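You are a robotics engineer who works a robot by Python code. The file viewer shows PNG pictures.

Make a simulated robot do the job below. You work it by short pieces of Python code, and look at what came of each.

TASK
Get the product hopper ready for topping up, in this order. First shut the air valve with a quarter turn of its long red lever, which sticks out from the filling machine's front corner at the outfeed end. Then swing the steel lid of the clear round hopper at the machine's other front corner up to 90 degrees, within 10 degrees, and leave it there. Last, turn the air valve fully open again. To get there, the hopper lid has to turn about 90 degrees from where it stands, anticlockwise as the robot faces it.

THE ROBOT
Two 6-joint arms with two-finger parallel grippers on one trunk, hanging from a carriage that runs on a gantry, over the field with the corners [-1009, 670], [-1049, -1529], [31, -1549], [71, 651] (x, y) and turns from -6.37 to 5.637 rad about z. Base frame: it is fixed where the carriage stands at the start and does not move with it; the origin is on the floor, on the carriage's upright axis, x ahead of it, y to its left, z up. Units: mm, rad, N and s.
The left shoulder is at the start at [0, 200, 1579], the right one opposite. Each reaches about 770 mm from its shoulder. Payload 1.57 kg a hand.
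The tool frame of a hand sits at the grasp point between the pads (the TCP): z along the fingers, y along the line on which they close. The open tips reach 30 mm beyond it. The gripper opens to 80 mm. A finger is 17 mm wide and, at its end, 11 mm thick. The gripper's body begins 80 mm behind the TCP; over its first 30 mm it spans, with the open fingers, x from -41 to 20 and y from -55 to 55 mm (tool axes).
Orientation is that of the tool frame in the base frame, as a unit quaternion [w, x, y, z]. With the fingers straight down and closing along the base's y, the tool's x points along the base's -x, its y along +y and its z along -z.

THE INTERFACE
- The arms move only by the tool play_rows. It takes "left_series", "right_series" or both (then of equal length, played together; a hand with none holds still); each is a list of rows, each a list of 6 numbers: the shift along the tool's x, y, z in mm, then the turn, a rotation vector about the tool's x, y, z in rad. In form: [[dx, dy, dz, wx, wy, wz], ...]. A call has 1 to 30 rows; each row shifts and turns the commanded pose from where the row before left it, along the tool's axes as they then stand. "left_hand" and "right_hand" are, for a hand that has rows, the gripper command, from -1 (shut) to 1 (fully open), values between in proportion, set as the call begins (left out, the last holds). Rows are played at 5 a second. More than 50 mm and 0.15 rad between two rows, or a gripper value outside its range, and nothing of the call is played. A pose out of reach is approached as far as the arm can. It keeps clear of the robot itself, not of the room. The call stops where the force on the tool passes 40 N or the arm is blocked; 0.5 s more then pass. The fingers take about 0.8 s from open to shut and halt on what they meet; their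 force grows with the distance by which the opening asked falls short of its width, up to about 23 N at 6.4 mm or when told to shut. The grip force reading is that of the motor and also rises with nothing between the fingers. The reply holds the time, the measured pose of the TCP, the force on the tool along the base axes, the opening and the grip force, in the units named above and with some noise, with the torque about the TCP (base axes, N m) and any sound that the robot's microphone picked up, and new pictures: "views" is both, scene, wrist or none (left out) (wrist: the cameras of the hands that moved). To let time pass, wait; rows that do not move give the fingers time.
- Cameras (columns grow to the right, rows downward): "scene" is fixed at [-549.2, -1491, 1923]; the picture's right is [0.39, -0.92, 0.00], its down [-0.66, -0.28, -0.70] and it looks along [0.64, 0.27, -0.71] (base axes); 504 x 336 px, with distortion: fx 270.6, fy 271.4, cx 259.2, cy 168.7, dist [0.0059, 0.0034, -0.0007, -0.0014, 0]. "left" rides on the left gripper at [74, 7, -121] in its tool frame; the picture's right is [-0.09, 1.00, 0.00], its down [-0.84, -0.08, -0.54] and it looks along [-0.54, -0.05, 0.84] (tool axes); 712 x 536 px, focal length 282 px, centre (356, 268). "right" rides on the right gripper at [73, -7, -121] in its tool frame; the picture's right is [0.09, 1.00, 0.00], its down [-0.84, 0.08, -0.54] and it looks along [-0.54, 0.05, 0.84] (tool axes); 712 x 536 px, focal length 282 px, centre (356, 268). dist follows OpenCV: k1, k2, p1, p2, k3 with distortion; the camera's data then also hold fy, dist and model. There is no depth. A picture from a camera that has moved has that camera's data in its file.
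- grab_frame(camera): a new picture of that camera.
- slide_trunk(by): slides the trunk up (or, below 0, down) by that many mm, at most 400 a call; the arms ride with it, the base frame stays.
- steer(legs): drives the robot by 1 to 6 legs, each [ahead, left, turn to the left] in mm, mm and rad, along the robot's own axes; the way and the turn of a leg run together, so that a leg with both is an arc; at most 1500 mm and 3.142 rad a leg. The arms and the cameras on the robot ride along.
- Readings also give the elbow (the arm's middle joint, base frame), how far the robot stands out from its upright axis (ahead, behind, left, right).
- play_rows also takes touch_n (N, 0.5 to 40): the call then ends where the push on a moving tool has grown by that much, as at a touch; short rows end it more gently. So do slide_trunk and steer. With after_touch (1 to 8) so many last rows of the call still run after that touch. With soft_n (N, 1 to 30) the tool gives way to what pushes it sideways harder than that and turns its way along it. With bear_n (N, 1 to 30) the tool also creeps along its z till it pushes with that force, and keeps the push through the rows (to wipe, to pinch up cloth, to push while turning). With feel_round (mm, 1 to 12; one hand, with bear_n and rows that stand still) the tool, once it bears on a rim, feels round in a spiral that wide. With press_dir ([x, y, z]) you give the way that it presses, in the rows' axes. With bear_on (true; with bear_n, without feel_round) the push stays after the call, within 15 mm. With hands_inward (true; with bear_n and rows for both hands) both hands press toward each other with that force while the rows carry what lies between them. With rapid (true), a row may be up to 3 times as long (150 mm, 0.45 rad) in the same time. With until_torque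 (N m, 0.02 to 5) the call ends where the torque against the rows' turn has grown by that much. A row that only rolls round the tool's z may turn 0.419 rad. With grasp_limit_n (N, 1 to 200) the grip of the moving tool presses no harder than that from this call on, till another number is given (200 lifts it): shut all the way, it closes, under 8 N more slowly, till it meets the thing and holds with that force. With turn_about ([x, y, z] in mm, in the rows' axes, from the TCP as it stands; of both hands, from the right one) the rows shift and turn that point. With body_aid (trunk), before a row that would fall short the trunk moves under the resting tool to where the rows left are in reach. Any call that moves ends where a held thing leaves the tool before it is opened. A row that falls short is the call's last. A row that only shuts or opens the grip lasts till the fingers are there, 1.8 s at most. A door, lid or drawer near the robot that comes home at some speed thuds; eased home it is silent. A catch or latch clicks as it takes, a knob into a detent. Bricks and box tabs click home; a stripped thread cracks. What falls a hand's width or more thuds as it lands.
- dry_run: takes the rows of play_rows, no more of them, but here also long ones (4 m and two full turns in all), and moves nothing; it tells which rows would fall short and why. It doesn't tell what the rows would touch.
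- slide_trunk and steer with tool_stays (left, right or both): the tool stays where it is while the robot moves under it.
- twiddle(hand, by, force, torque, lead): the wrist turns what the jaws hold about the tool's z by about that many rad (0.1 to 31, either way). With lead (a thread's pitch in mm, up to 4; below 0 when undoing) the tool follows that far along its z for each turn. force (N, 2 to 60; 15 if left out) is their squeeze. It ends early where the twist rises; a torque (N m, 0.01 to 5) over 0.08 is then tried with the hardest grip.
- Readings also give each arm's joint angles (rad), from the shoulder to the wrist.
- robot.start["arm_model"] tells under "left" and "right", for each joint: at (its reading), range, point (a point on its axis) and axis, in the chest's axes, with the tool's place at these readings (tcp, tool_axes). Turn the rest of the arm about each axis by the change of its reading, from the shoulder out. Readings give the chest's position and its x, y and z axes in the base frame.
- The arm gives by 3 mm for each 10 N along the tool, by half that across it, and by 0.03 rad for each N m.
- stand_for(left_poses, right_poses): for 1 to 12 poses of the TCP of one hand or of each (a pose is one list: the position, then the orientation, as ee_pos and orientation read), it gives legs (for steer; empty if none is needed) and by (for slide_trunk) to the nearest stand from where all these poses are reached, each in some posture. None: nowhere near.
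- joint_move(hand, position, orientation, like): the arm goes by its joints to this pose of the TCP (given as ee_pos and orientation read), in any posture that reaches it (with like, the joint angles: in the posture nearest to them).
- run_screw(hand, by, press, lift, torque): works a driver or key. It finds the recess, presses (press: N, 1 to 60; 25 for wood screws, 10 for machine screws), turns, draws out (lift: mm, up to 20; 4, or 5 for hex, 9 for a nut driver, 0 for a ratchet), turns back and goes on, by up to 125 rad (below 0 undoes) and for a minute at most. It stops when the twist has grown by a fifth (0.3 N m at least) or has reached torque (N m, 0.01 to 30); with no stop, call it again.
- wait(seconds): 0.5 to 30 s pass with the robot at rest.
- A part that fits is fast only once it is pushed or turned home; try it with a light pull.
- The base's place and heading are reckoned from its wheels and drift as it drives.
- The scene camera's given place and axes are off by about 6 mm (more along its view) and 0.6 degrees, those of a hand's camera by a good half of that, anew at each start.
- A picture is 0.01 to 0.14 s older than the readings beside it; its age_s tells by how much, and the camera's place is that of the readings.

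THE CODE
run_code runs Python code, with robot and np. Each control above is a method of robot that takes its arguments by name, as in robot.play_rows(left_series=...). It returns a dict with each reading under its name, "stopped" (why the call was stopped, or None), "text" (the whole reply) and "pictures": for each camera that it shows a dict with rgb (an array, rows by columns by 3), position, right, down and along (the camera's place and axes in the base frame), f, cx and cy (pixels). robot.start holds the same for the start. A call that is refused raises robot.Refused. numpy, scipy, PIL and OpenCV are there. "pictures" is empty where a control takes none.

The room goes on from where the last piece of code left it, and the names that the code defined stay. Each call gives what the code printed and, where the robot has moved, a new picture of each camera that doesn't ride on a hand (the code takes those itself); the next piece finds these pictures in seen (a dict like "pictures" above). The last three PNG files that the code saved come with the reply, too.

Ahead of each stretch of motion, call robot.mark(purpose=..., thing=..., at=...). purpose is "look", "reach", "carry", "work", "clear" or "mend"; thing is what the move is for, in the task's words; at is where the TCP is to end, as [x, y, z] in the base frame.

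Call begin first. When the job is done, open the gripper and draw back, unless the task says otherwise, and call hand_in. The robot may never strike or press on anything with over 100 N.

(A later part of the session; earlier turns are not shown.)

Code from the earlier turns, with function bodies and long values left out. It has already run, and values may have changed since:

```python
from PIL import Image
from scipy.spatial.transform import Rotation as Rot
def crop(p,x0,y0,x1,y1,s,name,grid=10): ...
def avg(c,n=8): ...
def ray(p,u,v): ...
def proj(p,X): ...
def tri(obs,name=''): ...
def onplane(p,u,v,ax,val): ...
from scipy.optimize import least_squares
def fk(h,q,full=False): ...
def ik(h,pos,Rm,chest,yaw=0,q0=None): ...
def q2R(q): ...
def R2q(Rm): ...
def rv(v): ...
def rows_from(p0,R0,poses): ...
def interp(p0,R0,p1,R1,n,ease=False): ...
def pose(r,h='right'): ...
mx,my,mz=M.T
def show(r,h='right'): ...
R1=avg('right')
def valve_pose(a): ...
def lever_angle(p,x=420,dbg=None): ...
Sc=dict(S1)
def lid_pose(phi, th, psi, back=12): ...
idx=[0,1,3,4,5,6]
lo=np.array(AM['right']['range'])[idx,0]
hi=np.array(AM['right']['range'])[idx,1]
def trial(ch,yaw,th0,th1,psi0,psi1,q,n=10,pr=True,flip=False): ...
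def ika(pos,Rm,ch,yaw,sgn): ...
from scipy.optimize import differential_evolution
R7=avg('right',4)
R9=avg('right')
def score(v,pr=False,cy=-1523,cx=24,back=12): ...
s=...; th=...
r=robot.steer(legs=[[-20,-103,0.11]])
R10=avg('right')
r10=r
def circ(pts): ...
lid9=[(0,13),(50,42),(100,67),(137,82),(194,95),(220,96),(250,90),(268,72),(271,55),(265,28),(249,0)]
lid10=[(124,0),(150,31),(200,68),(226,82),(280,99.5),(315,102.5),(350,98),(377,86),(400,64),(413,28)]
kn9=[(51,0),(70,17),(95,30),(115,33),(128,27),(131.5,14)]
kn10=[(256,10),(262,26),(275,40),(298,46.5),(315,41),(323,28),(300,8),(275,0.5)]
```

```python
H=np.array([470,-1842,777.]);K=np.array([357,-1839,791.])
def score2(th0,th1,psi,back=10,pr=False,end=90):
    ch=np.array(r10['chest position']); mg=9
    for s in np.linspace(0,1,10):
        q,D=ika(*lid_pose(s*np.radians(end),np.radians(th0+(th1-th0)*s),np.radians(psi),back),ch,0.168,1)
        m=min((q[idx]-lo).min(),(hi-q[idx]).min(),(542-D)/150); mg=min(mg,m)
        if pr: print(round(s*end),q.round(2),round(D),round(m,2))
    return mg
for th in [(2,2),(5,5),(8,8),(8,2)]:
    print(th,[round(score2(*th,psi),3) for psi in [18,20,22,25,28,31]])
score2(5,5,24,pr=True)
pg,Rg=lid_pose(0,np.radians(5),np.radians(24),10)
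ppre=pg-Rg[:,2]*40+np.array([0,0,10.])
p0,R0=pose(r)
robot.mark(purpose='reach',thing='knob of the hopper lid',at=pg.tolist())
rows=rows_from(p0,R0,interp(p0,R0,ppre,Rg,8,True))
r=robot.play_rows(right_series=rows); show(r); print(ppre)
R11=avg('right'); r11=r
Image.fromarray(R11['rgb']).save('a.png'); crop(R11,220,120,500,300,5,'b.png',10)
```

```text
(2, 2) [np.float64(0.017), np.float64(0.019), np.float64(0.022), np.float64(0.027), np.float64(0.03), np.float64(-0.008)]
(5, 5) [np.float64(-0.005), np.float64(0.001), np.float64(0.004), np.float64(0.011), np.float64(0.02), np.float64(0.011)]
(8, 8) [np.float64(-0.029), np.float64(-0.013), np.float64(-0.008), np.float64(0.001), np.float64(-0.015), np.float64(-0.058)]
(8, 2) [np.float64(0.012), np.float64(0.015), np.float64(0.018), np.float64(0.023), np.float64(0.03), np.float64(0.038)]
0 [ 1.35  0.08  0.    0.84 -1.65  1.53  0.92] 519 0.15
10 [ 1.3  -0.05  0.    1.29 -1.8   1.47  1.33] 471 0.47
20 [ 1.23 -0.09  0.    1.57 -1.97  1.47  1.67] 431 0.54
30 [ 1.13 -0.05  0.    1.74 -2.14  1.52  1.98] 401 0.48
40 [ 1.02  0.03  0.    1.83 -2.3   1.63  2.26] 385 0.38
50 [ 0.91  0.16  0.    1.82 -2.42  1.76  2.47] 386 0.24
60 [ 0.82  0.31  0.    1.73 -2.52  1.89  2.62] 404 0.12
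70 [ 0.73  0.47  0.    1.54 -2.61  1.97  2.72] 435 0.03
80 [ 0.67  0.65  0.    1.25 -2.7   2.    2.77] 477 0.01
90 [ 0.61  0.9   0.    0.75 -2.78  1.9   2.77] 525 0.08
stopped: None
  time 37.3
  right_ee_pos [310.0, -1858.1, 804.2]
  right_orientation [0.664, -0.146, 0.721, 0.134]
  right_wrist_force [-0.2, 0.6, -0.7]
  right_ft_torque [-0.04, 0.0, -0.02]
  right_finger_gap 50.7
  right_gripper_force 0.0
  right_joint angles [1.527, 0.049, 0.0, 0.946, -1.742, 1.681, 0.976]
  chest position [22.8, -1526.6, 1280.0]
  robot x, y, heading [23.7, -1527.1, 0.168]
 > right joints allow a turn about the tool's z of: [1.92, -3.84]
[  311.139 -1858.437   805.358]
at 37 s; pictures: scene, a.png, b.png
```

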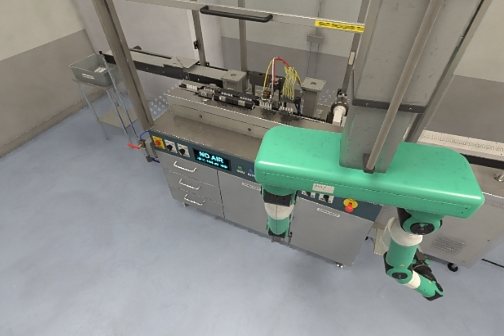

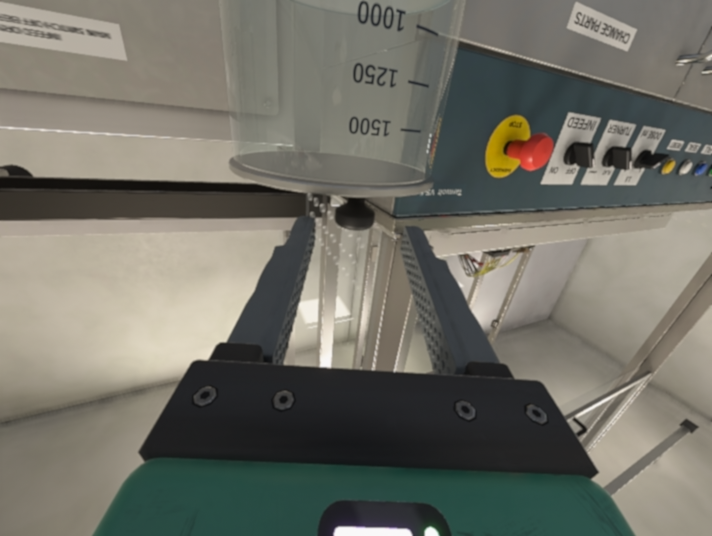

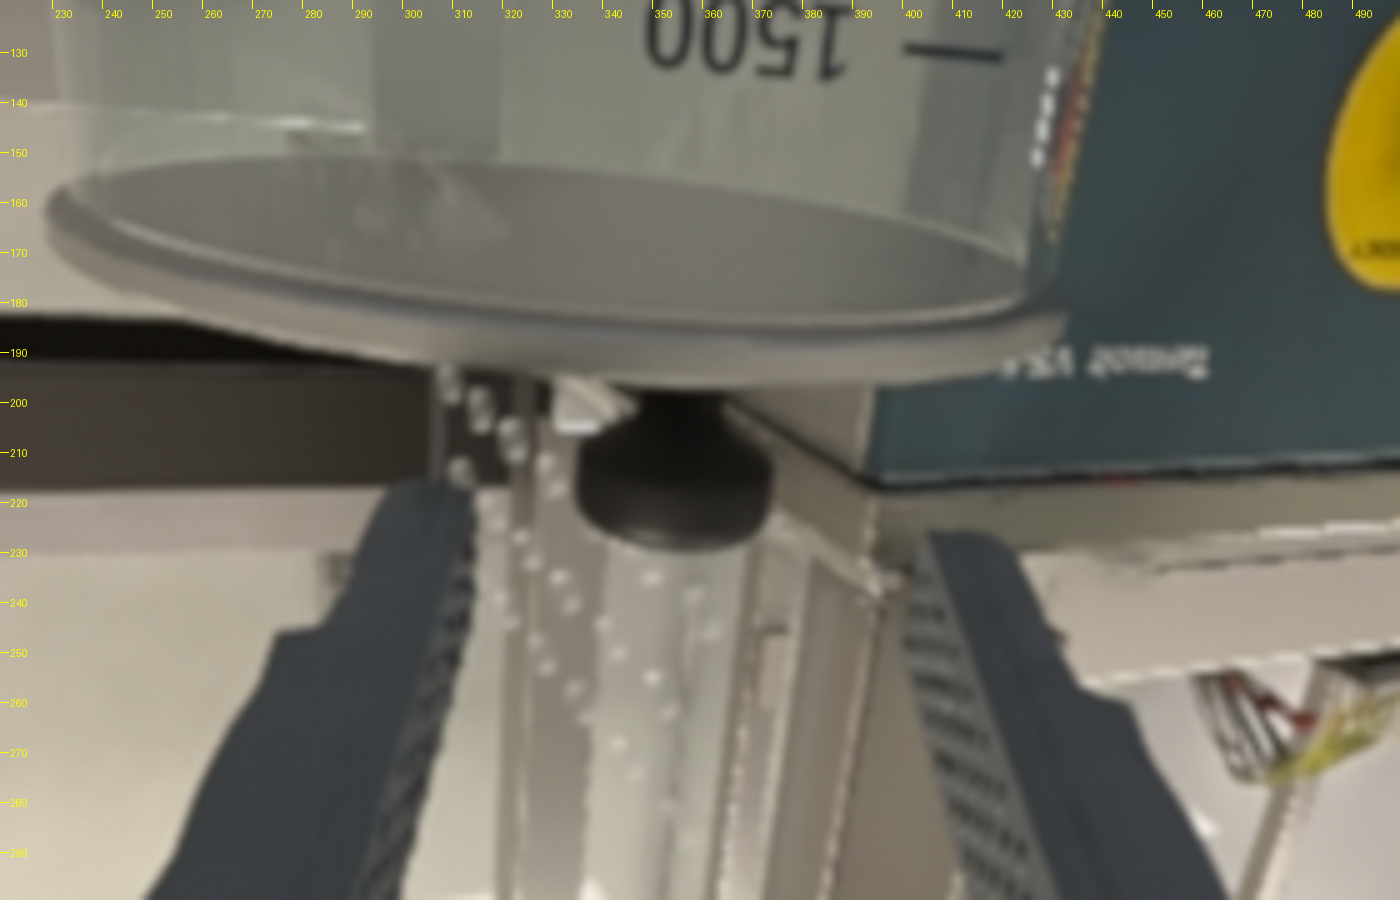

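```python
def fitcirc(obs,x0):
    th=np.linspace(0,2*np.pi,1440)
    def f(x):
        out=[]
        C=np.c_[x[0]+x[3]*np.cos(th),x[1]+x[3]*np.sin(th),np.full_like(th,x[2])]
        for p,pts in obs:
            d=C-p['position']; z=d@p['along']; U=np.c_[p['cx']+p['f']*(d@p['right'])/z,p['cy']+p['f']*(d@p['down'])/z]
            for q in pts:
                i=np.argmin(((U-q)**2).sum(1)); t=U[(i+1)%1439]-U[i-2 if i==0 else i-1]; t/=np.linalg.norm(t); e=np.array(q)-U[i]
                out.append(t[0]*e[1]-t[1]*e[0])
        return out
    s=least_squares(f,x0,diff_step=1e-5); print(s.x.round(1),np.std(s.fun).round(2)); return s.x
lidc=fitcirc([(R10,lid10),(R11,[(228.7,166),(240,177),(260,184.5),(300,192.5),(340,196.7),(370,197.3),(400,196.3),(420,193),(432,186)])],[395,-1840,777,70])
knc=fitcirc([(R10,kn10[:6]+[(300,6),(275,-1)]),(R11,[(335,220.5),(340,226),(354,229.7),(367,228.5),(373.5,222.5)])],[357,-1839,800,12])
for u,v in [(354,230),(354.5,215),(355,186),(355,197)]:
    print(onplane(R11,u,v,0,knc[0]-knc[3]*0.9) if v>200 else onplane(R11,u,v,0,lidc[0]-lidc[3]*0.98))
for z in [lidc[2]-2,lidc[2],lidc[2]+2]: print([onplane(R10,u,v,2,z).round(1) for u,v in [(226,88.5),(276.5,104)]])
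tri([(R11,395,216),(R10,370,203)],'panel top corner')
tri([(R11,508,146),(R10,489.5,150)],'estop')
print('panel top',[onplane(R11,u,v,2,838).round() for u,v in [(395,216),(500,211),(700,202)]])
```

```text
[  395.8 -1840.    776.4    69.6] 0.68
[  356.3 -1839.3   801.2    11.8] 1.37
[  345.731 -1843.631   801.952]
[  345.731 -1844.243   792.325]
[  327.626 -1853.757   770.945]
[  327.626 -1853.204   776.5  ]
[array([  476.5, -1859.4,   774.4]), array([  476.8, -1823.3,   774.4])]
[array([  472.3, -1859.4,   776.4]), array([  472.5, -1824. ,   776.4])]
[array([  468. , -1859.4,   778.4]), array([  468.3, -1824.6,   778.4])]
panel top corner [  471.2 -1735.4   838.9] [array([-0.9, -0. ]), array([ 0.6, -0.1])]
estop [  474.7 -1582.8   754.7] [array([-0.5, -0.1]), array([ 0.4, -0.1])]
panel top [array([  469., -1736.,   838.]), array([  469., -1563.,   838.]), array([ 469., -924.,  838.])]
at 37 s; pictures: none, as the robot has not moved
```

```python
H=np.array([472,-1841.7,776.3]);K=np.array([356.3,-1839.3,797.])
for back in [4,10]:
  for th in [(-2,-2),(0,0),(2,2),(4,4)]:
    print(back,th,[float(round(score2(*th,psi,back,end=92),3)) for psi in [20,22,24,26,28,30]])
TH,PSI,BK=np.radians(1),np.radians(25),10
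score2(1,1,25,BK,True,92)
pg,Rg2=lid_pose(0,TH,PSI,BK)
rows=rows_from(ppre,Rg,[(pg,Rg2)]+[lid_pose(a,TH,PSI,BK) for a in np.radians(np.arange(5,96,5))])
print(robot.dry_run(right_series=rows)['text'])
```

```text
4 (-2, -2) [0.057, 0.037, 0.015, -0.007, -0.03, -0.054]
4 (0, 0) [0.043, 0.069, 0.064, 0.041, 0.018, -0.006]
4 (2, 2) [0.027, 0.056, 0.062, 0.037, 0.011, -0.017]
4 (4, 4) [0.011, 0.038, 0.016, -0.009, -0.035, -0.062]
10 (-2, -2) [0.058, 0.036, 0.014, -0.009, -0.033, -0.057]
10 (0, 0) [0.044, 0.049, 0.054, 0.04, 0.016, -0.008]
10 (2, 2) [0.028, 0.039, 0.044, 0.04, 0.013, -0.015]
10 (4, 4) [0.012, 0.03, 0.018, -0.008, -0.034, -0.062]
0 [ 1.36  0.15  0.    0.67 -1.61  1.58  0.82] 530 0.08
10 [ 1.32 -0.03  0.    1.22 -1.74  1.51  1.28] 481 0.41
20 [ 1.24 -0.07  0.    1.52 -1.9   1.48  1.63] 438 0.52
31 [ 1.14 -0.05  0.    1.71 -2.08  1.52  1.96] 406 0.49
41 [ 1.03  0.04  0.    1.81 -2.24  1.61  2.24] 389 0.4
51 [ 0.92  0.16  0.    1.81 -2.37  1.73  2.47] 389 0.27
61 [ 0.83  0.32  0.    1.71 -2.48  1.85  2.63] 406 0.15
72 [ 0.74  0.48  0.    1.52 -2.57  1.94  2.74] 438 0.07
82 [ 0.67  0.67  0.    1.22 -2.66  1.96  2.79] 481 0.05
92 [ 0.62  0.94  0.    0.67 -2.76  1.83  2.77] 530 0.08
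every row is in reach
at 37 s; pictures: scene
```

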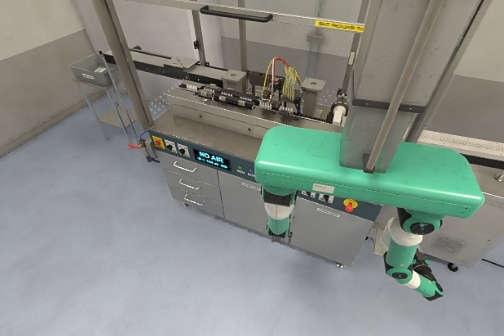

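```python
PSI=np.radians(24)
pg,Rg2=lid_pose(0,TH,PSI,BK)
robot.mark(purpose='reach',thing='knob of the hopper lid',at=pg.tolist())
r=robot.play_rows(right_series=rows_from(ppre,Rg,interp(ppre,Rg,pg,Rg2,5,True))); show(r); print(pg)
R12=avg('right',4)
if r['stopped'] is None and np.linalg.norm(r['right_wrist_force'])<4:
    r=robot.play_rows(right_series=[[0]*6],right_hand=-1); show(r)
R13=avg('right',4); r13=r
crop(R12,200,140,520,380,3,'a.png',20);Image.fromarray(R13['rgb']).save('b.png')
print(proj(R12,K),proj(R13,K))
```

```text
stopped: None
  time 38.7
  right_ee_pos [348.6, -1845.1, 795.2]
  right_orientation [0.689, -0.142, 0.698, 0.139]
  right_wrist_force [0.7, 0.7, -0.9]
  right_ft_torque [-0.01, 0.03, 0.02]
  right_finger_gap 50.7
  right_gripper_force 0.0
  right_joint angles [1.351, 0.15, 0.0, 0.656, -1.588, 1.571, 0.805]
  chest position [22.8, -1526.7, 1280.0]
  robot x, y, heading [23.7, -1527.1, 0.168]
 > right joints allow a turn about the tool's z of: [2.094, -3.84]
[  347.094 -1843.202   797.175]
stopped: None
  time 39.4
  right_ee_pos [349.9, -1844.8, 795.8]
  right_orientation [0.688, -0.143, 0.698, 0.138]
  right_wrist_force [1.9, -3.5, -0.3]
  right_ft_torque [-0.04, 0.01, 0.0]
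  right_finger_gap 25.1
  right_gripper_force 23.1
  right_joint angles [1.351, 0.15, 0.0, 0.656, -1.588, 1.567, 0.805]
  chest position [22.6, -1527.7, 1279.7]
  robot x, y, heading [26.7, -1525.1, 0.166]
 > right joints allow a turn about the tool's z of: [2.094, -3.84]
[355.75  256.414] [361.48  253.632]
at 39 s; pictures: scene, a.png, b.png
```

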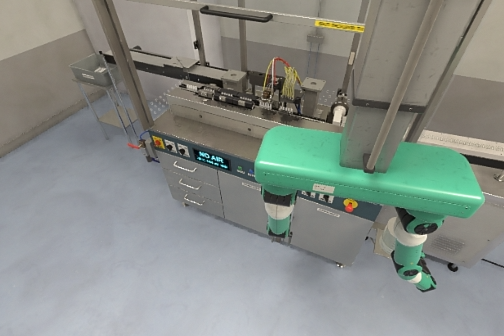

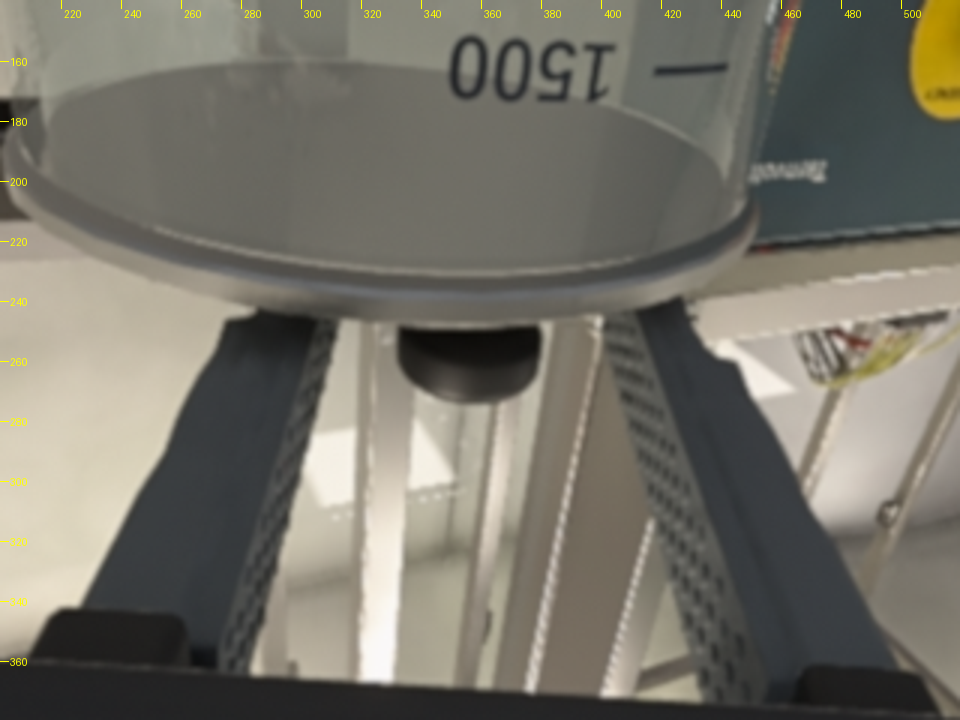

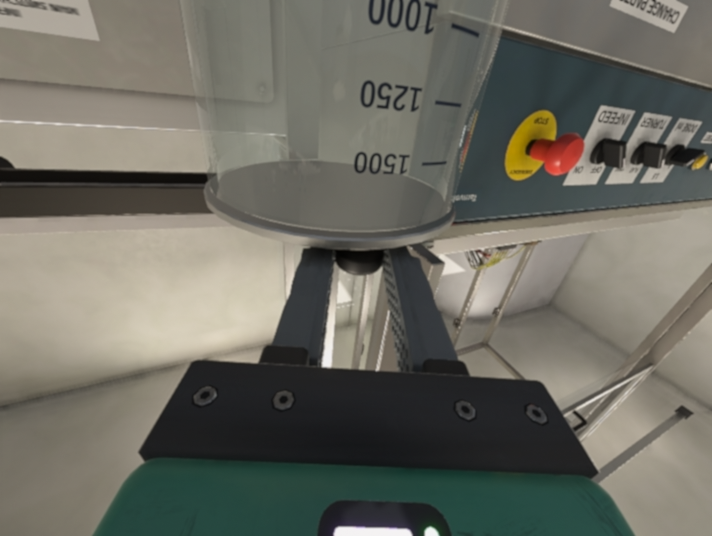

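```python
robot.mark(purpose='work',thing='steel lid of the hopper',at=lid_pose(np.pi/2,TH,PSI,BK)[0].tolist())
angs=np.radians([1.5,4,7.5,12,17,22,27,32,37,41.5,45])
r=robot.play_rows(right_series=rows_from(pg,Rg2,[lid_pose(a,TH,PSI,BK) for a in angs])); show(r); print(lid_pose(angs[-1],TH,PSI,BK)[0])
R14=avg('right',4); r14=r
Image.fromarray(R14['rgb']).save('a.png')
```

```text
stopped: None
  time 42.1
  right_ee_pos [398.2, -1846.9, 877.8]
  right_orientation [0.368, -0.071, 0.908, 0.186]
  right_wrist_force [0.1, -5.4, -1.8]
  right_ft_torque [0.06, 0.06, -0.18]
  right_finger_gap 25.1
  right_gripper_force 23.4
  right_joint angles [0.979, 0.073, 0.0, 1.834, -2.314, 1.637, 2.354]
  chest position [22.1, -1528.1, 1279.7]
  robot x, y, heading [26.7, -1525.1, 0.166]
 > right joints allow a turn about the tool's z of: [0.524, -5.236]
[  398.417 -1844.126   879.349]
at 42 s; pictures: scene, a.png
```

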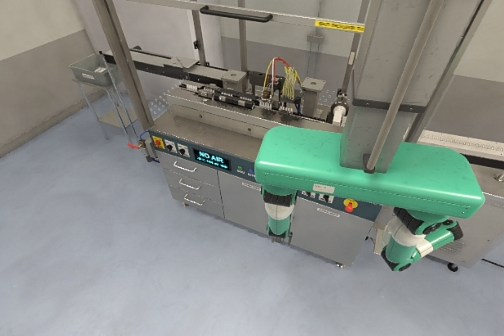

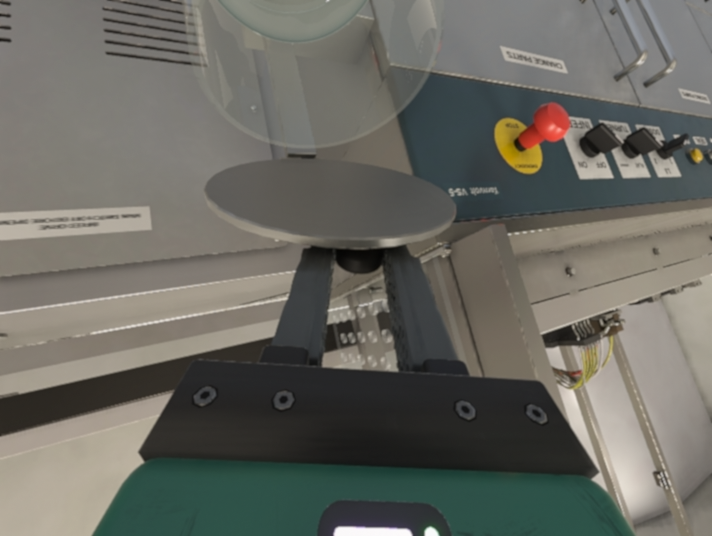

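```python
pc,Rc=lid_pose(np.radians(45),TH,PSI,BK)
angs=np.radians([48,52.5,57.5,62.5,67.5,72.5,77.5,82,86,89,91,92])
ps=[]
for i,a in enumerate(angs):
    p,Rm=lid_pose(a,TH,PSI,BK); ps.append((p+np.array([0,-2.0*(i+1)/len(angs),0]),Rm))
r=robot.play_rows(right_series=rows_from(pc,Rc,ps)); show(r); pc,Rc=ps[-1]; print(pc)
R15=avg('right',6); r15=r
Image.fromarray(R15['rgb']).save('a.png'); crop(R15,180,120,480,290,5,'b.png',10); crop(R13,180,120,480,290,5,'c.png',10)
print(np.degrees(Rot.from_matrix(pose(r15)[1]@pose(r13)[1].T).as_rotvec()))
```

```text
stopped: None
  time 44.9
  right_ee_pos [496.4, -1848.9, 899.6]
  right_orientation [-0.022, 0.011, 0.977, 0.211]
  right_wrist_force [0.1, -0.8, -4.4]
  right_ft_torque [0.23, -0.05, 0.04]
  right_finger_gap 25.1
  right_gripper_force 22.6
  right_joint angles [0.62, 0.927, 0.0, 0.702, -2.766, 1.84, 2.777]
  chest position [22.2, -1527.4, 1279.6]
  robot x, y, heading [26.7, -1525.0, 0.166]
 > right joints allow a turn about the tool's z of: [0.175, -5.76]
[  497.148 -1847.903   900.354]
[ 2.159 92.006  0.104]
at 45 s; pictures: scene, a.png, b.png, c.png
```

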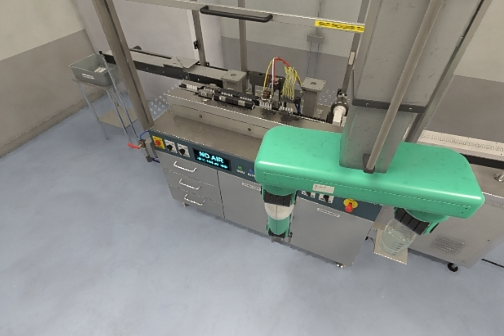

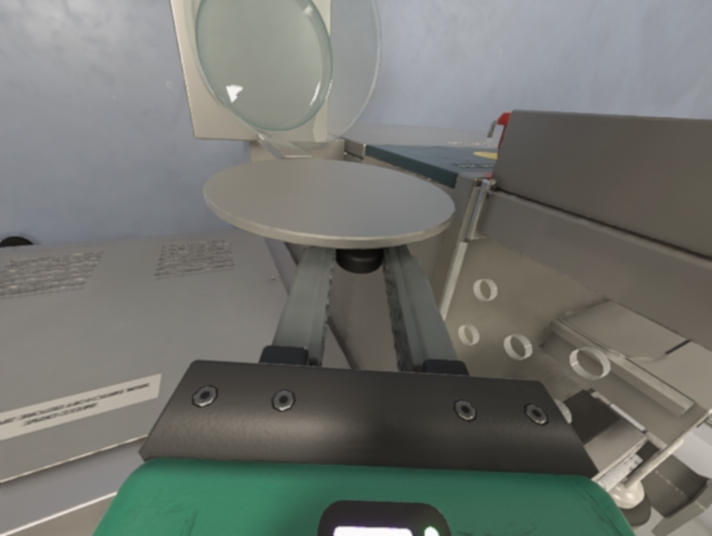

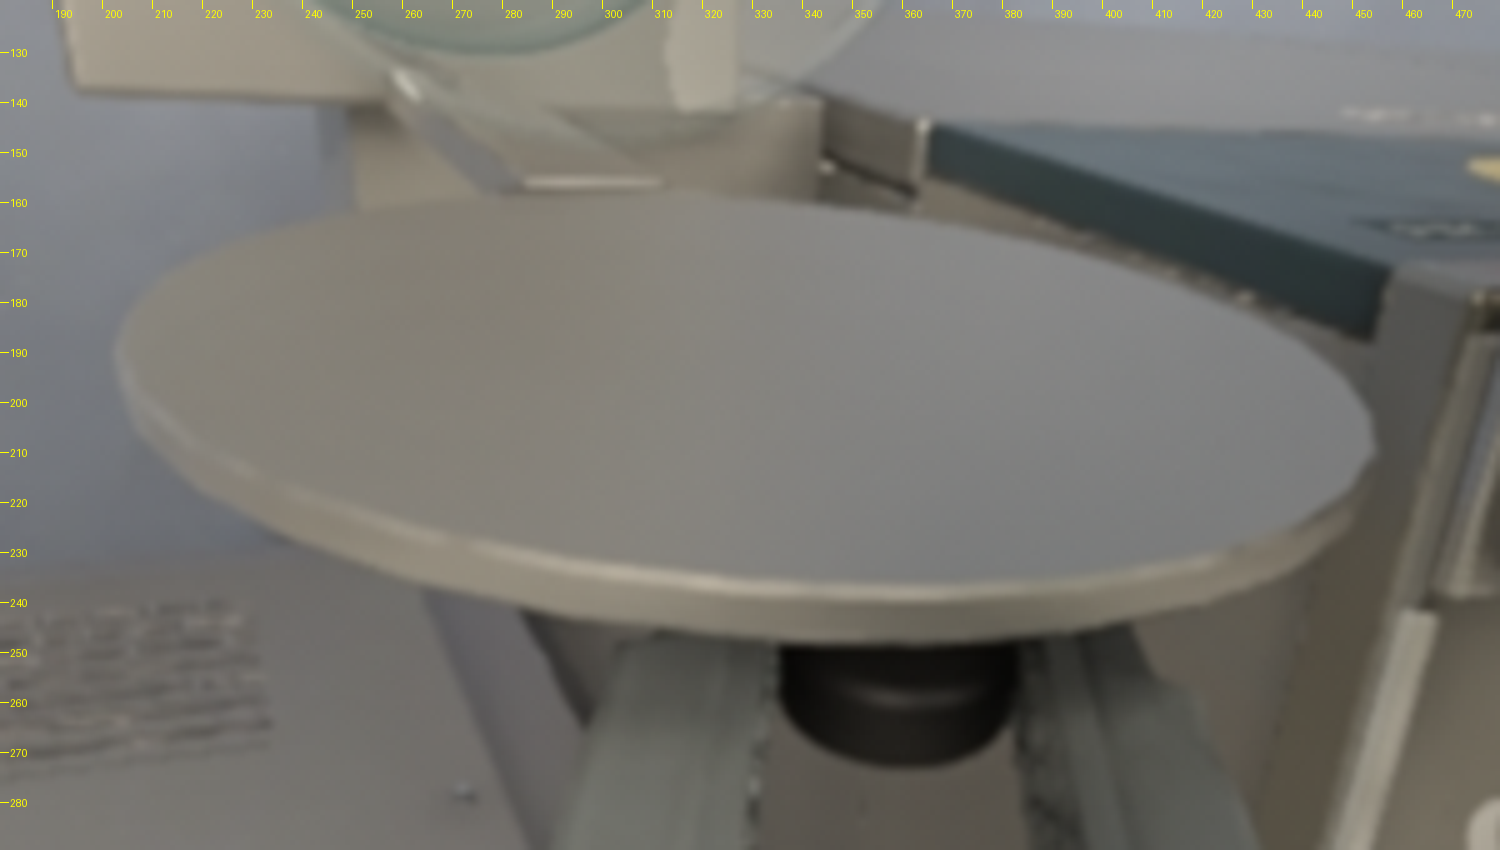

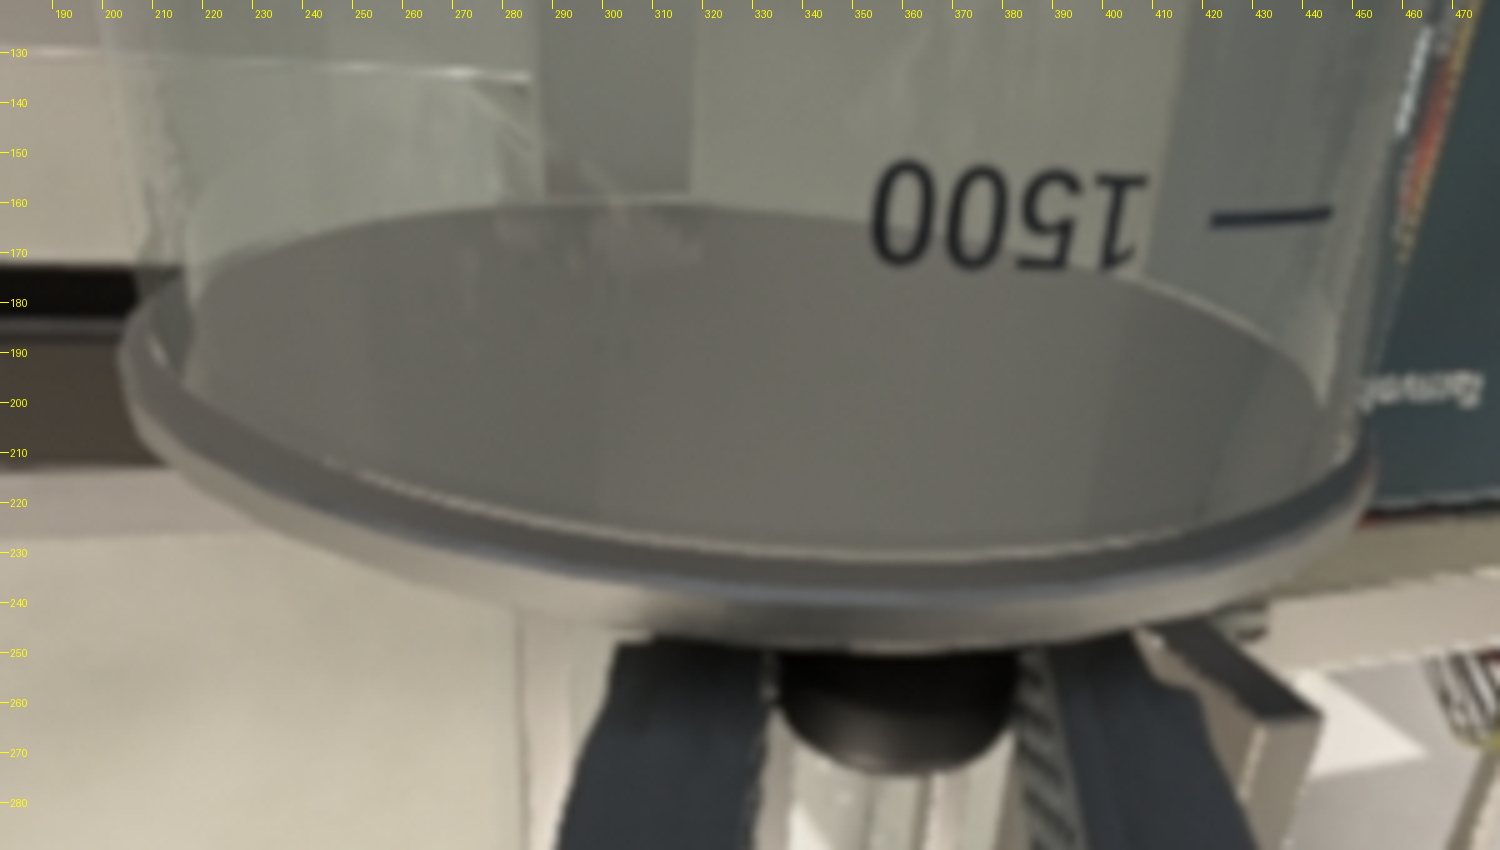

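```python
from scipy.interpolate import PchipInterpolator
ch=np.array(r['chest position']); hd=0.167
def ori(phi,psi=24): return lid_pose(np.radians(phi),TH,np.radians(psi),BK)[1]
W=np.array([np.r_[pc,92,24],np.r_[pc-Rc[:,2]*40,91,24],np.r_[494,-1872,980,84,24],np.r_[455,-1868,990,70,24],np.r_[390,-1850,975,48,24],np.r_[310,-1825,940,25,24]])
tt=[0,3.5,6.5,9,12,16]
sp=PchipInterpolator(tt,W)
out=[(sp(t)[:3],ori(*sp(t)[3:])) for t in range(1,17)]
for p,Rm in out:
    q,D=ika(p,Rm,ch,hd,1)
    tips=np.array([p+Rm@[a,b,30] for a in(-9,9) for b in (-37,37)])
    print(p.round(),q.round(2),round(D),'tip min z',tips[:,2].min().round(),'x',tips[:,0].min().round(),tips[:,0].max().round())
rows_out=rows_from(pc,Rc,out); print(max(np.linalg.norm(x[3:]) for x in rows_out))
print(robot.dry_run(right_series=rows_out)['text'])
robot.mark(purpose='clear',thing='steel lid of the hopper',at=out[-1][0].tolist())
r=robot.play_rows(right_series=[[0]*6],right_hand=0.25); show(r)
R16=avg('right',4); Image.fromarray(R16['rgb']).save('a.png')
```

```text
[  498. -1853.   909.] [ 0.62  0.95  0.    0.69 -2.77  1.85  2.78] 529 tip min z 866.0 x 487.0 507.0
[  499. -1858.   920.] [ 0.63  0.96  0.    0.71 -2.77  1.88  2.78] 528 tip min z 877.0 x 488.0 508.0
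[  499. -1862.   931.] [ 0.64  0.96  0.    0.75 -2.76  1.92  2.78] 525 tip min z 888.0 x 488.0 508.0
[  499. -1866.   944.] [ 0.65  0.96  0.    0.81 -2.75  1.97  2.8 ] 521 tip min z 901.0 x 488.0 508.0
[  498. -1869.   961.] [ 0.66  0.94  0.    0.93 -2.72  2.03  2.81] 512 tip min z 918.0 x 489.0 507.0
[  495. -1872.   976.] [ 0.68  0.91  0.    1.06 -2.69  2.08  2.83] 499 tip min z 933.0 x 488.0 507.0
[  490. -1872.   983.] [ 0.7   0.85  0.    1.21 -2.64  2.12  2.85] 482 tip min z 940.0 x 484.0 504.0
[  475. -1870.   988.] [ 0.73  0.75  0.    1.44 -2.57  2.15  2.87] 451 tip min z 945.0 x 469.0 492.0
[  455. -1868.   990.] [ 0.78  0.63  0.    1.65 -2.49  2.16  2.87] 417 tip min z 947.0 x 451.0 477.0
[  435. -1864.   988.] [ 0.84  0.51  0.    1.84 -2.41  2.12  2.85] 383 tip min z 946.0 x 433.0 461.0
[  412. -1857.   982.] [ 0.91  0.36  0.    2.   -2.33  2.05  2.78] 351 tip min z 942.0 x 412.0 443.0
[  390. -1850.   975.] [ 0.99  0.22  0.    2.11 -2.25  1.97  2.69] 328 tip min z 937.0 x 392.0 424.0
[  369. -1844.   968.] [ 1.08  0.1   0.    2.18 -2.18  1.9   2.57] 315 tip min z 933.0 x 373.0 406.0
[  349. -1838.   960.] [ 1.17 -0.02  0.    2.2  -2.1   1.84  2.42] 309 tip min z 927.0 x 354.0 388.0
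[  329. -1831.   950.] [ 1.28 -0.13  0.    2.19 -2.01  1.8   2.25] 312 tip min z 921.0 x 336.0 370.0
[  310. -1825.   940.] [ 1.39 -0.21  0.    2.15 -1.93  1.8   2.07] 320 tip min z 913.0 x 318.0 352.0
0.13519947275821678
right hand would fall short: row 5, 6, 7, 8, 9, 10, 11, 12, 13, 14, 15, 16 (row 5: joint 5 at its end (1 is at the shoulder); short by 5.0 mm and 0.017 rad; another posture of the arm reaches the last pose; with body_aid the robot looks for a place from which the rows are in reach)
stopped: None
  time 46.1
  right_ee_pos [496.5, -1848.9, 899.7]
  right_orientation [-0.022, 0.011, 0.977, 0.211]
  right_wrist_force [-0.4, -0.2, 0.2]
  right_ft_torque [0.04, 0.03, -0.01]
  right_finger_gap 50.5
  right_gripper_force 0.0
  right_joint angles [0.62, 0.925, 0.0, 0.703, -2.766, 1.841, 2.777]
  chest position [22.4, -1527.2, 1279.7]
  robot x, y, heading [26.7, -1525.0, 0.166]
 > right joints allow a turn about the tool's z of: [0.175, -5.76]
at 46 s; pictures: scene, a.png
```

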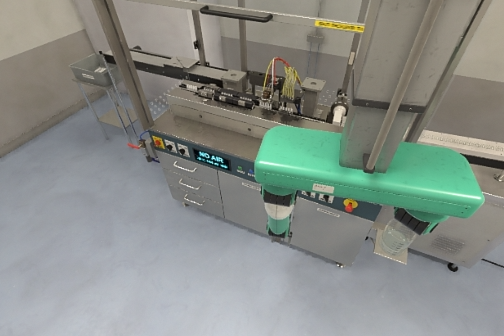

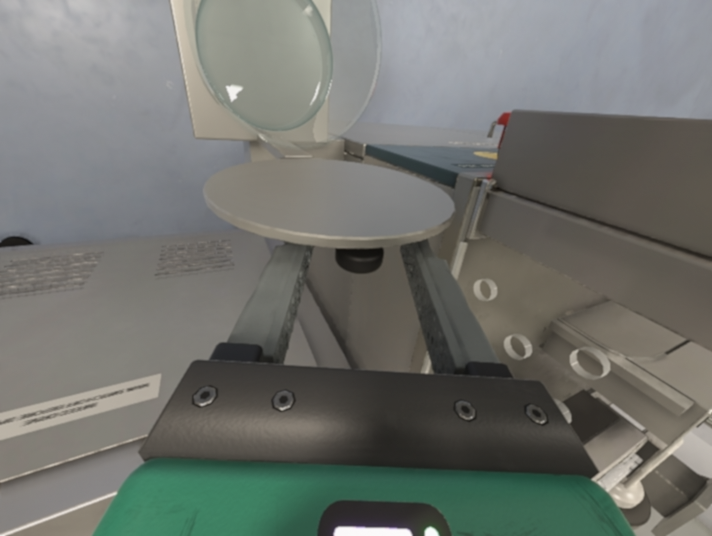

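```python
W=np.array([np.r_[pc,92,24],np.r_[pc-Rc[:,2]*38+[5,0,0],89,24],np.r_[515,-1870,966,73,23],np.r_[505,-1868,980,52,21],np.r_[435,-1850,978,32,20],np.r_[320,-1815,950,20,20]])
tt=[0,3.5,6.5,9.5,13,17]
sp=PchipInterpolator(tt,W)
out=[(sp(t)[:3],ori(*sp(t)[3:])) for t in range(1,18)]
Q=rv(my*np.radians(91.5))
lidpts=np.array([H+Q@(np.array([395.8+rr*np.cos(t),-1840+rr*np.sin(t),z])-H) for t in np.linspace(0,6.28,72) for rr in (30,40,50,60,70) for z in (771,776.5)]+[H+Q@(K+[12.5*np.cos(t),12.5*np.sin(t),z]-H) for t in np.linspace(0,6.28,24) for z in (-5,0,5)])
hand=np.array([[a,b,c] for a in(-9,0,9) for b in (-37,-25,25,37) for c in range(-80,31,5)]+[[a,b,c] for a in(-41,20) for b in range(-55,56,10) for c in(-80,-110)]+[[a,b,c] for a in(50,100) for b in (-30,0,30) for c in(-100,-150)])
for p,Rm in out:
    q,D=ika(p,Rm,ch,hd,1)
    X=p+hand@Rm.T
    print(p.round(),q.round(2),round(D),'clear',np.linalg.norm(X[:,None]-lidpts[None],axis=2).min().round())
rows_out=rows_from(pc,Rc,out); print(max(np.linalg.norm(x[3:]) for x in rows_out))
print(robot.dry_run(right_series=rows_out)['text'])
```

```text
[  498. -1853.   910.] [ 0.62  0.95  0.    0.7  -2.77  1.86  2.78] 529 clear 10.0
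[  500. -1858.   920.] [ 0.63  0.95  0.    0.73 -2.76  1.88  2.78] 527 clear 10.0
[  503. -1862.   930.] [ 0.64  0.95  0.    0.78 -2.75  1.91  2.78] 524 clear 14.0
[  505. -1865.   940.] [ 0.65  0.94  0.    0.85 -2.73  1.94  2.79] 519 clear 21.0
[  510. -1868.   952.] [ 0.66  0.89  0.    1.   -2.69  1.96  2.79] 505 clear 30.0
[  514. -1870.   962.] [ 0.68  0.82  0.    1.17 -2.64  1.95  2.79] 487 clear 40.0
[  515. -1870.   969.] [ 0.7   0.75  0.    1.32 -2.6   1.94  2.78] 467 clear 45.0
[  512. -1869.   975.] [ 0.73  0.66  0.    1.48 -2.54  1.9   2.77] 444 clear 49.0
[  508. -1869.   979.] [ 0.76  0.57  0.    1.62 -2.49  1.84  2.74] 422 clear 51.0
[  500. -1867.   980.] [ 0.79  0.48  0.    1.73 -2.44  1.76  2.7 ] 403 clear 48.0
[  483. -1863.   980.] [ 0.83  0.37  0.    1.85 -2.38  1.7   2.65] 380 clear 41.0
[  460. -1857.   979.] [ 0.89  0.24  0.    1.97 -2.3   1.64  2.58] 357 clear 32.0
[  435. -1850.   978.] [ 0.95  0.13  0.    2.06 -2.23  1.6   2.51] 339 clear 32.0
[  410. -1843.   975.] [ 1.02  0.02  0.    2.12 -2.15  1.57  2.42] 326 clear 41.0
[  382. -1835.   969.] [ 1.1  -0.09  0.    2.17 -2.07  1.56  2.3 ] 316 clear 60.0
[  352. -1825.   960.] [ 1.21 -0.2   0.    2.19 -1.98  1.58  2.16] 311 clear 83.0
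[  320. -1815.   950.] [ 1.36 -0.3   0.    2.2  -1.91  1.66  2.02] 309 clear 112.0
0.12751497274952528
every row is in reach
at 46 s; pictures: scene
```

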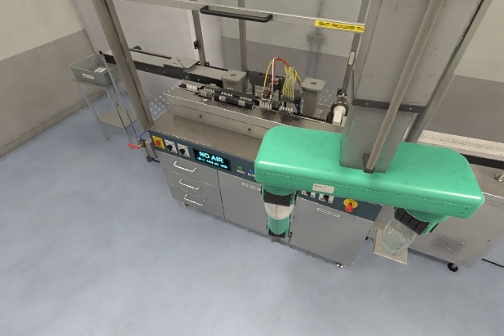

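```python
robot.mark(purpose='clear',thing='steel lid of the hopper',at=out[-1][0].tolist())
r=robot.play_rows(right_series=rows_out); show(r); print(r['stands out'],r['left_ee_pos'])
R17=avg('right',4)
from PIL import ImageDraw
im=Image.fromarray(R17['rgb']); d=ImageDraw.Draw(im)
for ang,col in [(81,'red'),(91,'lime'),(101,'blue')]:
    Q=rv(my*np.radians(ang))
    for t in np.linspace(0,6.28,40):
        u,v=proj(R17,H+Q@(np.array([395.8+69.6*np.cos(t),-1840+69.6*np.sin(t),771])-H)); d.point((u,v),fill=col)
im.resize((1424,1072)).save('a.png')
```

```text
stopped: None
  time 50.1
  right_ee_pos [320.4, -1812.8, 947.8]
  right_orientation [0.559, -0.092, 0.813, 0.136]
  right_wrist_force [-0.3, 0.6, 0.0]
  right_ft_torque [-0.04, -0.02, -0.04]
  right_finger_gap 50.5
  right_gripper_force 0.1
  right_joint angles [1.353, -0.307, 0.0, 2.201, -1.909, 1.646, 2.014]
  chest position [22.6, -1527.5, 1279.7]
  robot x, y, heading [26.7, -1525.1, 0.166]
 > right joints allow a turn about the tool's z of: [0.873, -4.887]
[282.0, 94.0, 262.0, 419.0] [215.3, -1292.1, 590.2]
at 50 s; pictures: scene, a.png
```

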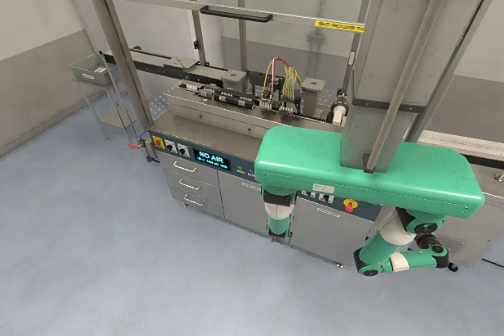

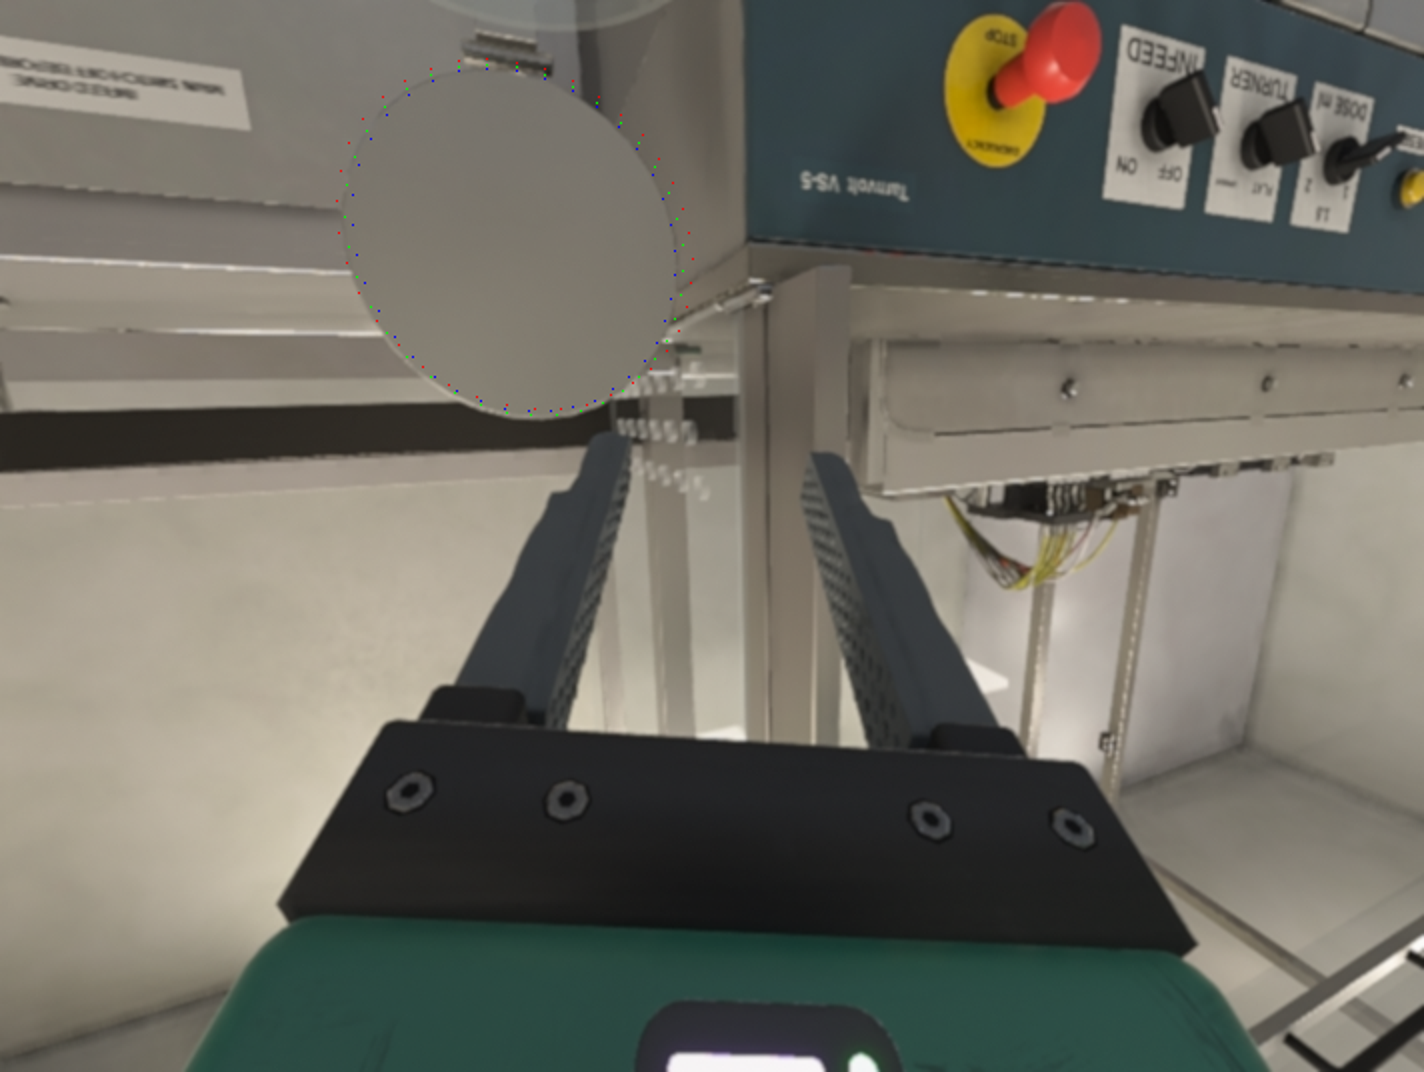

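```python
robot.mark(purpose='reach',thing='red lever of the air valve',at=[345,-117,719])
r=robot.steer(legs=[[68,1174,-0.166]]); show(r,'left')
if r['stopped'] is None:
    r=robot.slide_trunk(by=-90); show(r,'left'); print(r['right_ee_pos'])
r18=r
R18=avg('right',6); L18=avg('left',4); S18=avg('scene',8)
Image.fromarray(R18['rgb']).save('a.png'); Image.fromarray(L18['rgb']).save('b.png'); crop(S18,350,170,450,270,8,'c.png')
print(proj(R18,[420,-100,719]),proj(R18,[420,-193,719]))
```

```text
stopped: None
  time 56.0
  left_ee_pos [236.1, -188.6, 589.7]
  left_orientation [0.0, 0.01, 1.0, 0.0]
  left_wrist_force [0.3, -0.4, -0.1]
  left_ft_torque [-0.03, 0.01, 0.01]
  left_finger_gap 79.9
  left_gripper_force 0.1
  left_joint angles [0.002, 0.086, 0.0, 0.85, 0.0, -0.937, -0.002]
  chest position [4.3, -382.6, 1280.3]
  robot x, y, heading [2.1, -383.4, -0.019]
stopped: None
  time 57.8
  left_ee_pos [238.3, -189.0, 499.5]
  left_orientation [0.0, 0.01, 1.0, 0.0]
  left_wrist_force [0.5, 0.1, 0.2]
  left_ft_torque [-0.03, -0.01, 0.01]
  left_finger_gap 79.9
  left_gripper_force 0.1
  left_joint angles [0.002, 0.086, 0.0, 0.853, 0.0, -0.939, -0.002]
  chest position [5.3, -382.8, 1189.4]
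  robot x, y, heading [2.1, -383.2, -0.019]
[244.5, -719.3, 857.6]
[803.491 100.906] [746.395  99.667]
at 58 s; pictures: scene, a.png, b.png, c.png
```

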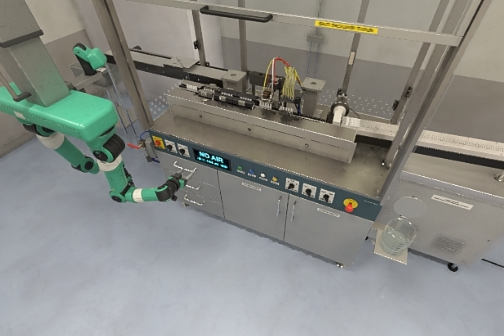

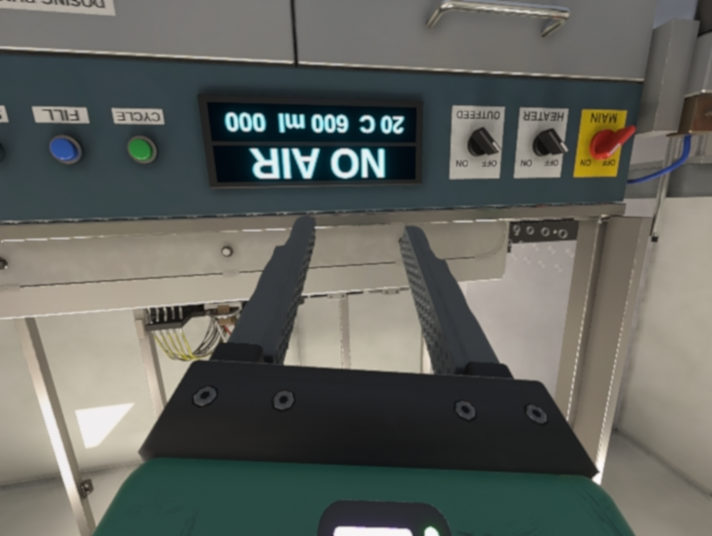

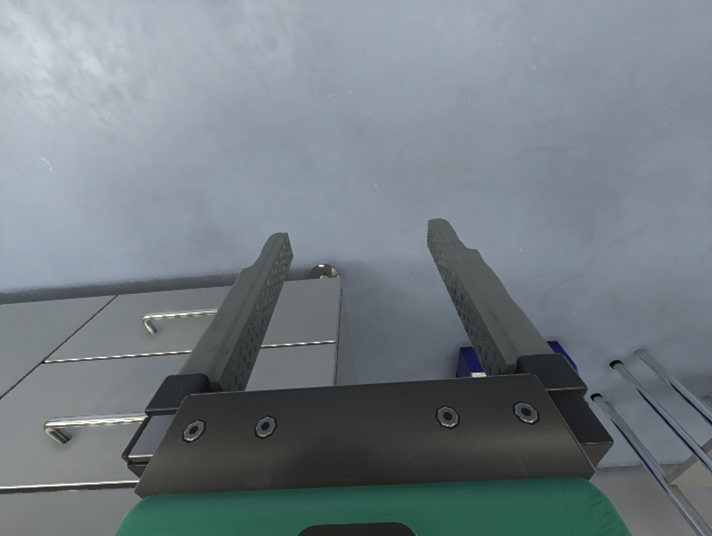

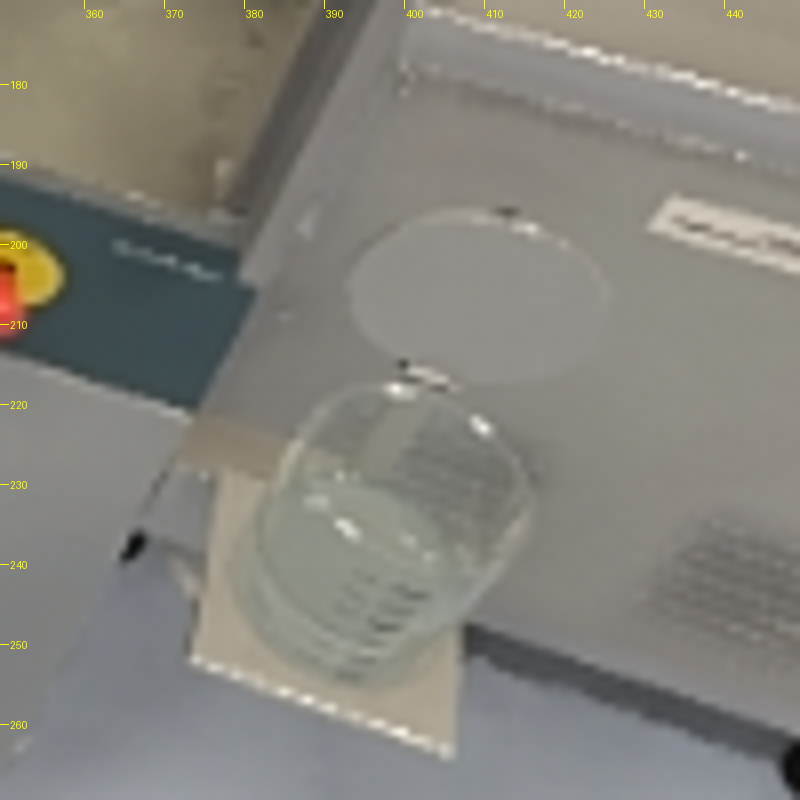

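```python
hs=proj(Sc,H)
for ang in [80,90,100]:
    Q=rv(my*np.radians(ang)); U=np.array([proj(Sc,H+Q@(np.array([395.8+69.6*np.cos(t),-1840+69.6*np.sin(t),776.5])-H)) for t in np.linspace(0,6.28,90)])+np.array([402.7,216.3])-hs
    print(ang,U.min(0),U.max(0))
for (u1,v1),(u2,v2) in [((256,76.3),(628,111)),((158,65),(580,109)),((263.7,189.7),(618,176.5)),((183.5,182),(572.5,177))]:
    a=onplane(R1,u1,v1,0,492); b=onplane(R18,u2,v2,2,a[2]); print(a.round(),(b-a).round(1))
print('panel bottom',[onplane(R18,u,v,2,671).round() for u,v in [(0,50),(297,66),(645,81)]])
ch=np.array(r['chest position']); q=[0,0,0,1,-0.6,0.8,-0.9]
pv,Rv=valve_pose(-np.pi/2); lpre=pv-mx*75
for q0 in ([0.5,0,0,1,-0.6,0.8,-0.9],[0.5,0,0,1,0.6,0.8,0.9]):
    q,e=ik('left',lpre,Rv,ch,-0.019,q0); print(q,e)
qL=q
for a in np.linspace(-np.pi/2,0,5):
    q,e=ik('left',*valve_pose(a),ch,-0.019,q); print(q,round(e,1))
```

```text
80 [392.463 200.96 ] [424.893 217.273]
90 [392.712 197.104] [425.113 216.756]
100 [392.83  193.799] [425.048 216.396]
[ 492. -269.  708.] [14.3  9.4  0. ]
[ 492. -345.  707.] [ 9.2 -2.3  0. ]
[ 492. -271.  799.] [64.  72.1  0. ]
[ 492. -347.  799.] [48.4 40.7  0. ]
panel bottom [array([  473., -1032.,   671.]), array([ 486., -746.,  671.]), array([ 496., -252.,  671.])]
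[ 0.629 -0.242  0.     1.165 -0.877  0.87   2.231] 1.381401483586679e-12
[ 0.629 -0.242  0.     1.165 -0.877  0.87   2.231] 3.090983042515751e-13
[ 0.399 -0.031  0.     0.964 -0.614  0.737  2.052] 0.0
[ 0.375 -0.111  0.     1.189 -0.692  0.609  1.775] 0.0
[ 0.304 -0.171  0.     1.355 -0.69   0.487  1.416] 0.0
[ 0.191 -0.212  0.     1.46  -0.543  0.373  0.905] 0.0
[ 0.051 -0.23   0.     1.498 -0.166  0.306  0.159] 0.0
at 58 s; pictures: none, as the robot has not moved
```

```python
robot.mark(purpose='reach',thing='red lever of the air valve',at=lpre.tolist())
r=robot.joint_move(hand='left',position=lpre.tolist(),orientation=R2q(Rv),like=qL.tolist()); show(r,'left'); print(lpre)
L19=avg('left',6); r19=r
Image.fromarray(L19['rgb']).save('a.png'); crop(L19,270,50,520,250,5,'b.png'); crop(R7,290,50,540,250,5,'c.png')
lever_angle(L19)
```

```text
stopped: None
  time 60.7
  left_ee_pos [337.9, -114.1, 719.2]
  left_orientation [0.497, -0.496, 0.505, -0.502]
  left_wrist_force [-0.5, -0.6, -0.1]
  left_ft_torque [0.01, 0.04, 0.02]
  left_finger_gap 79.9
  left_gripper_force 0.1
  left_joint angles [0.627, -0.243, 0.0, 1.171, -0.876, 0.86, 2.231]
  chest position [5.2, -382.9, 1189.4]
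  robot x, y, heading [2.1, -383.2, -0.019]
[ 338.196 -114.461  718.8  ]
lever angle (deg, + = toward +y) 90.3 along -13.0 83.1 across -9.6 9.2
at 61 s; pictures: scene, a.png, b.png, c.png
```

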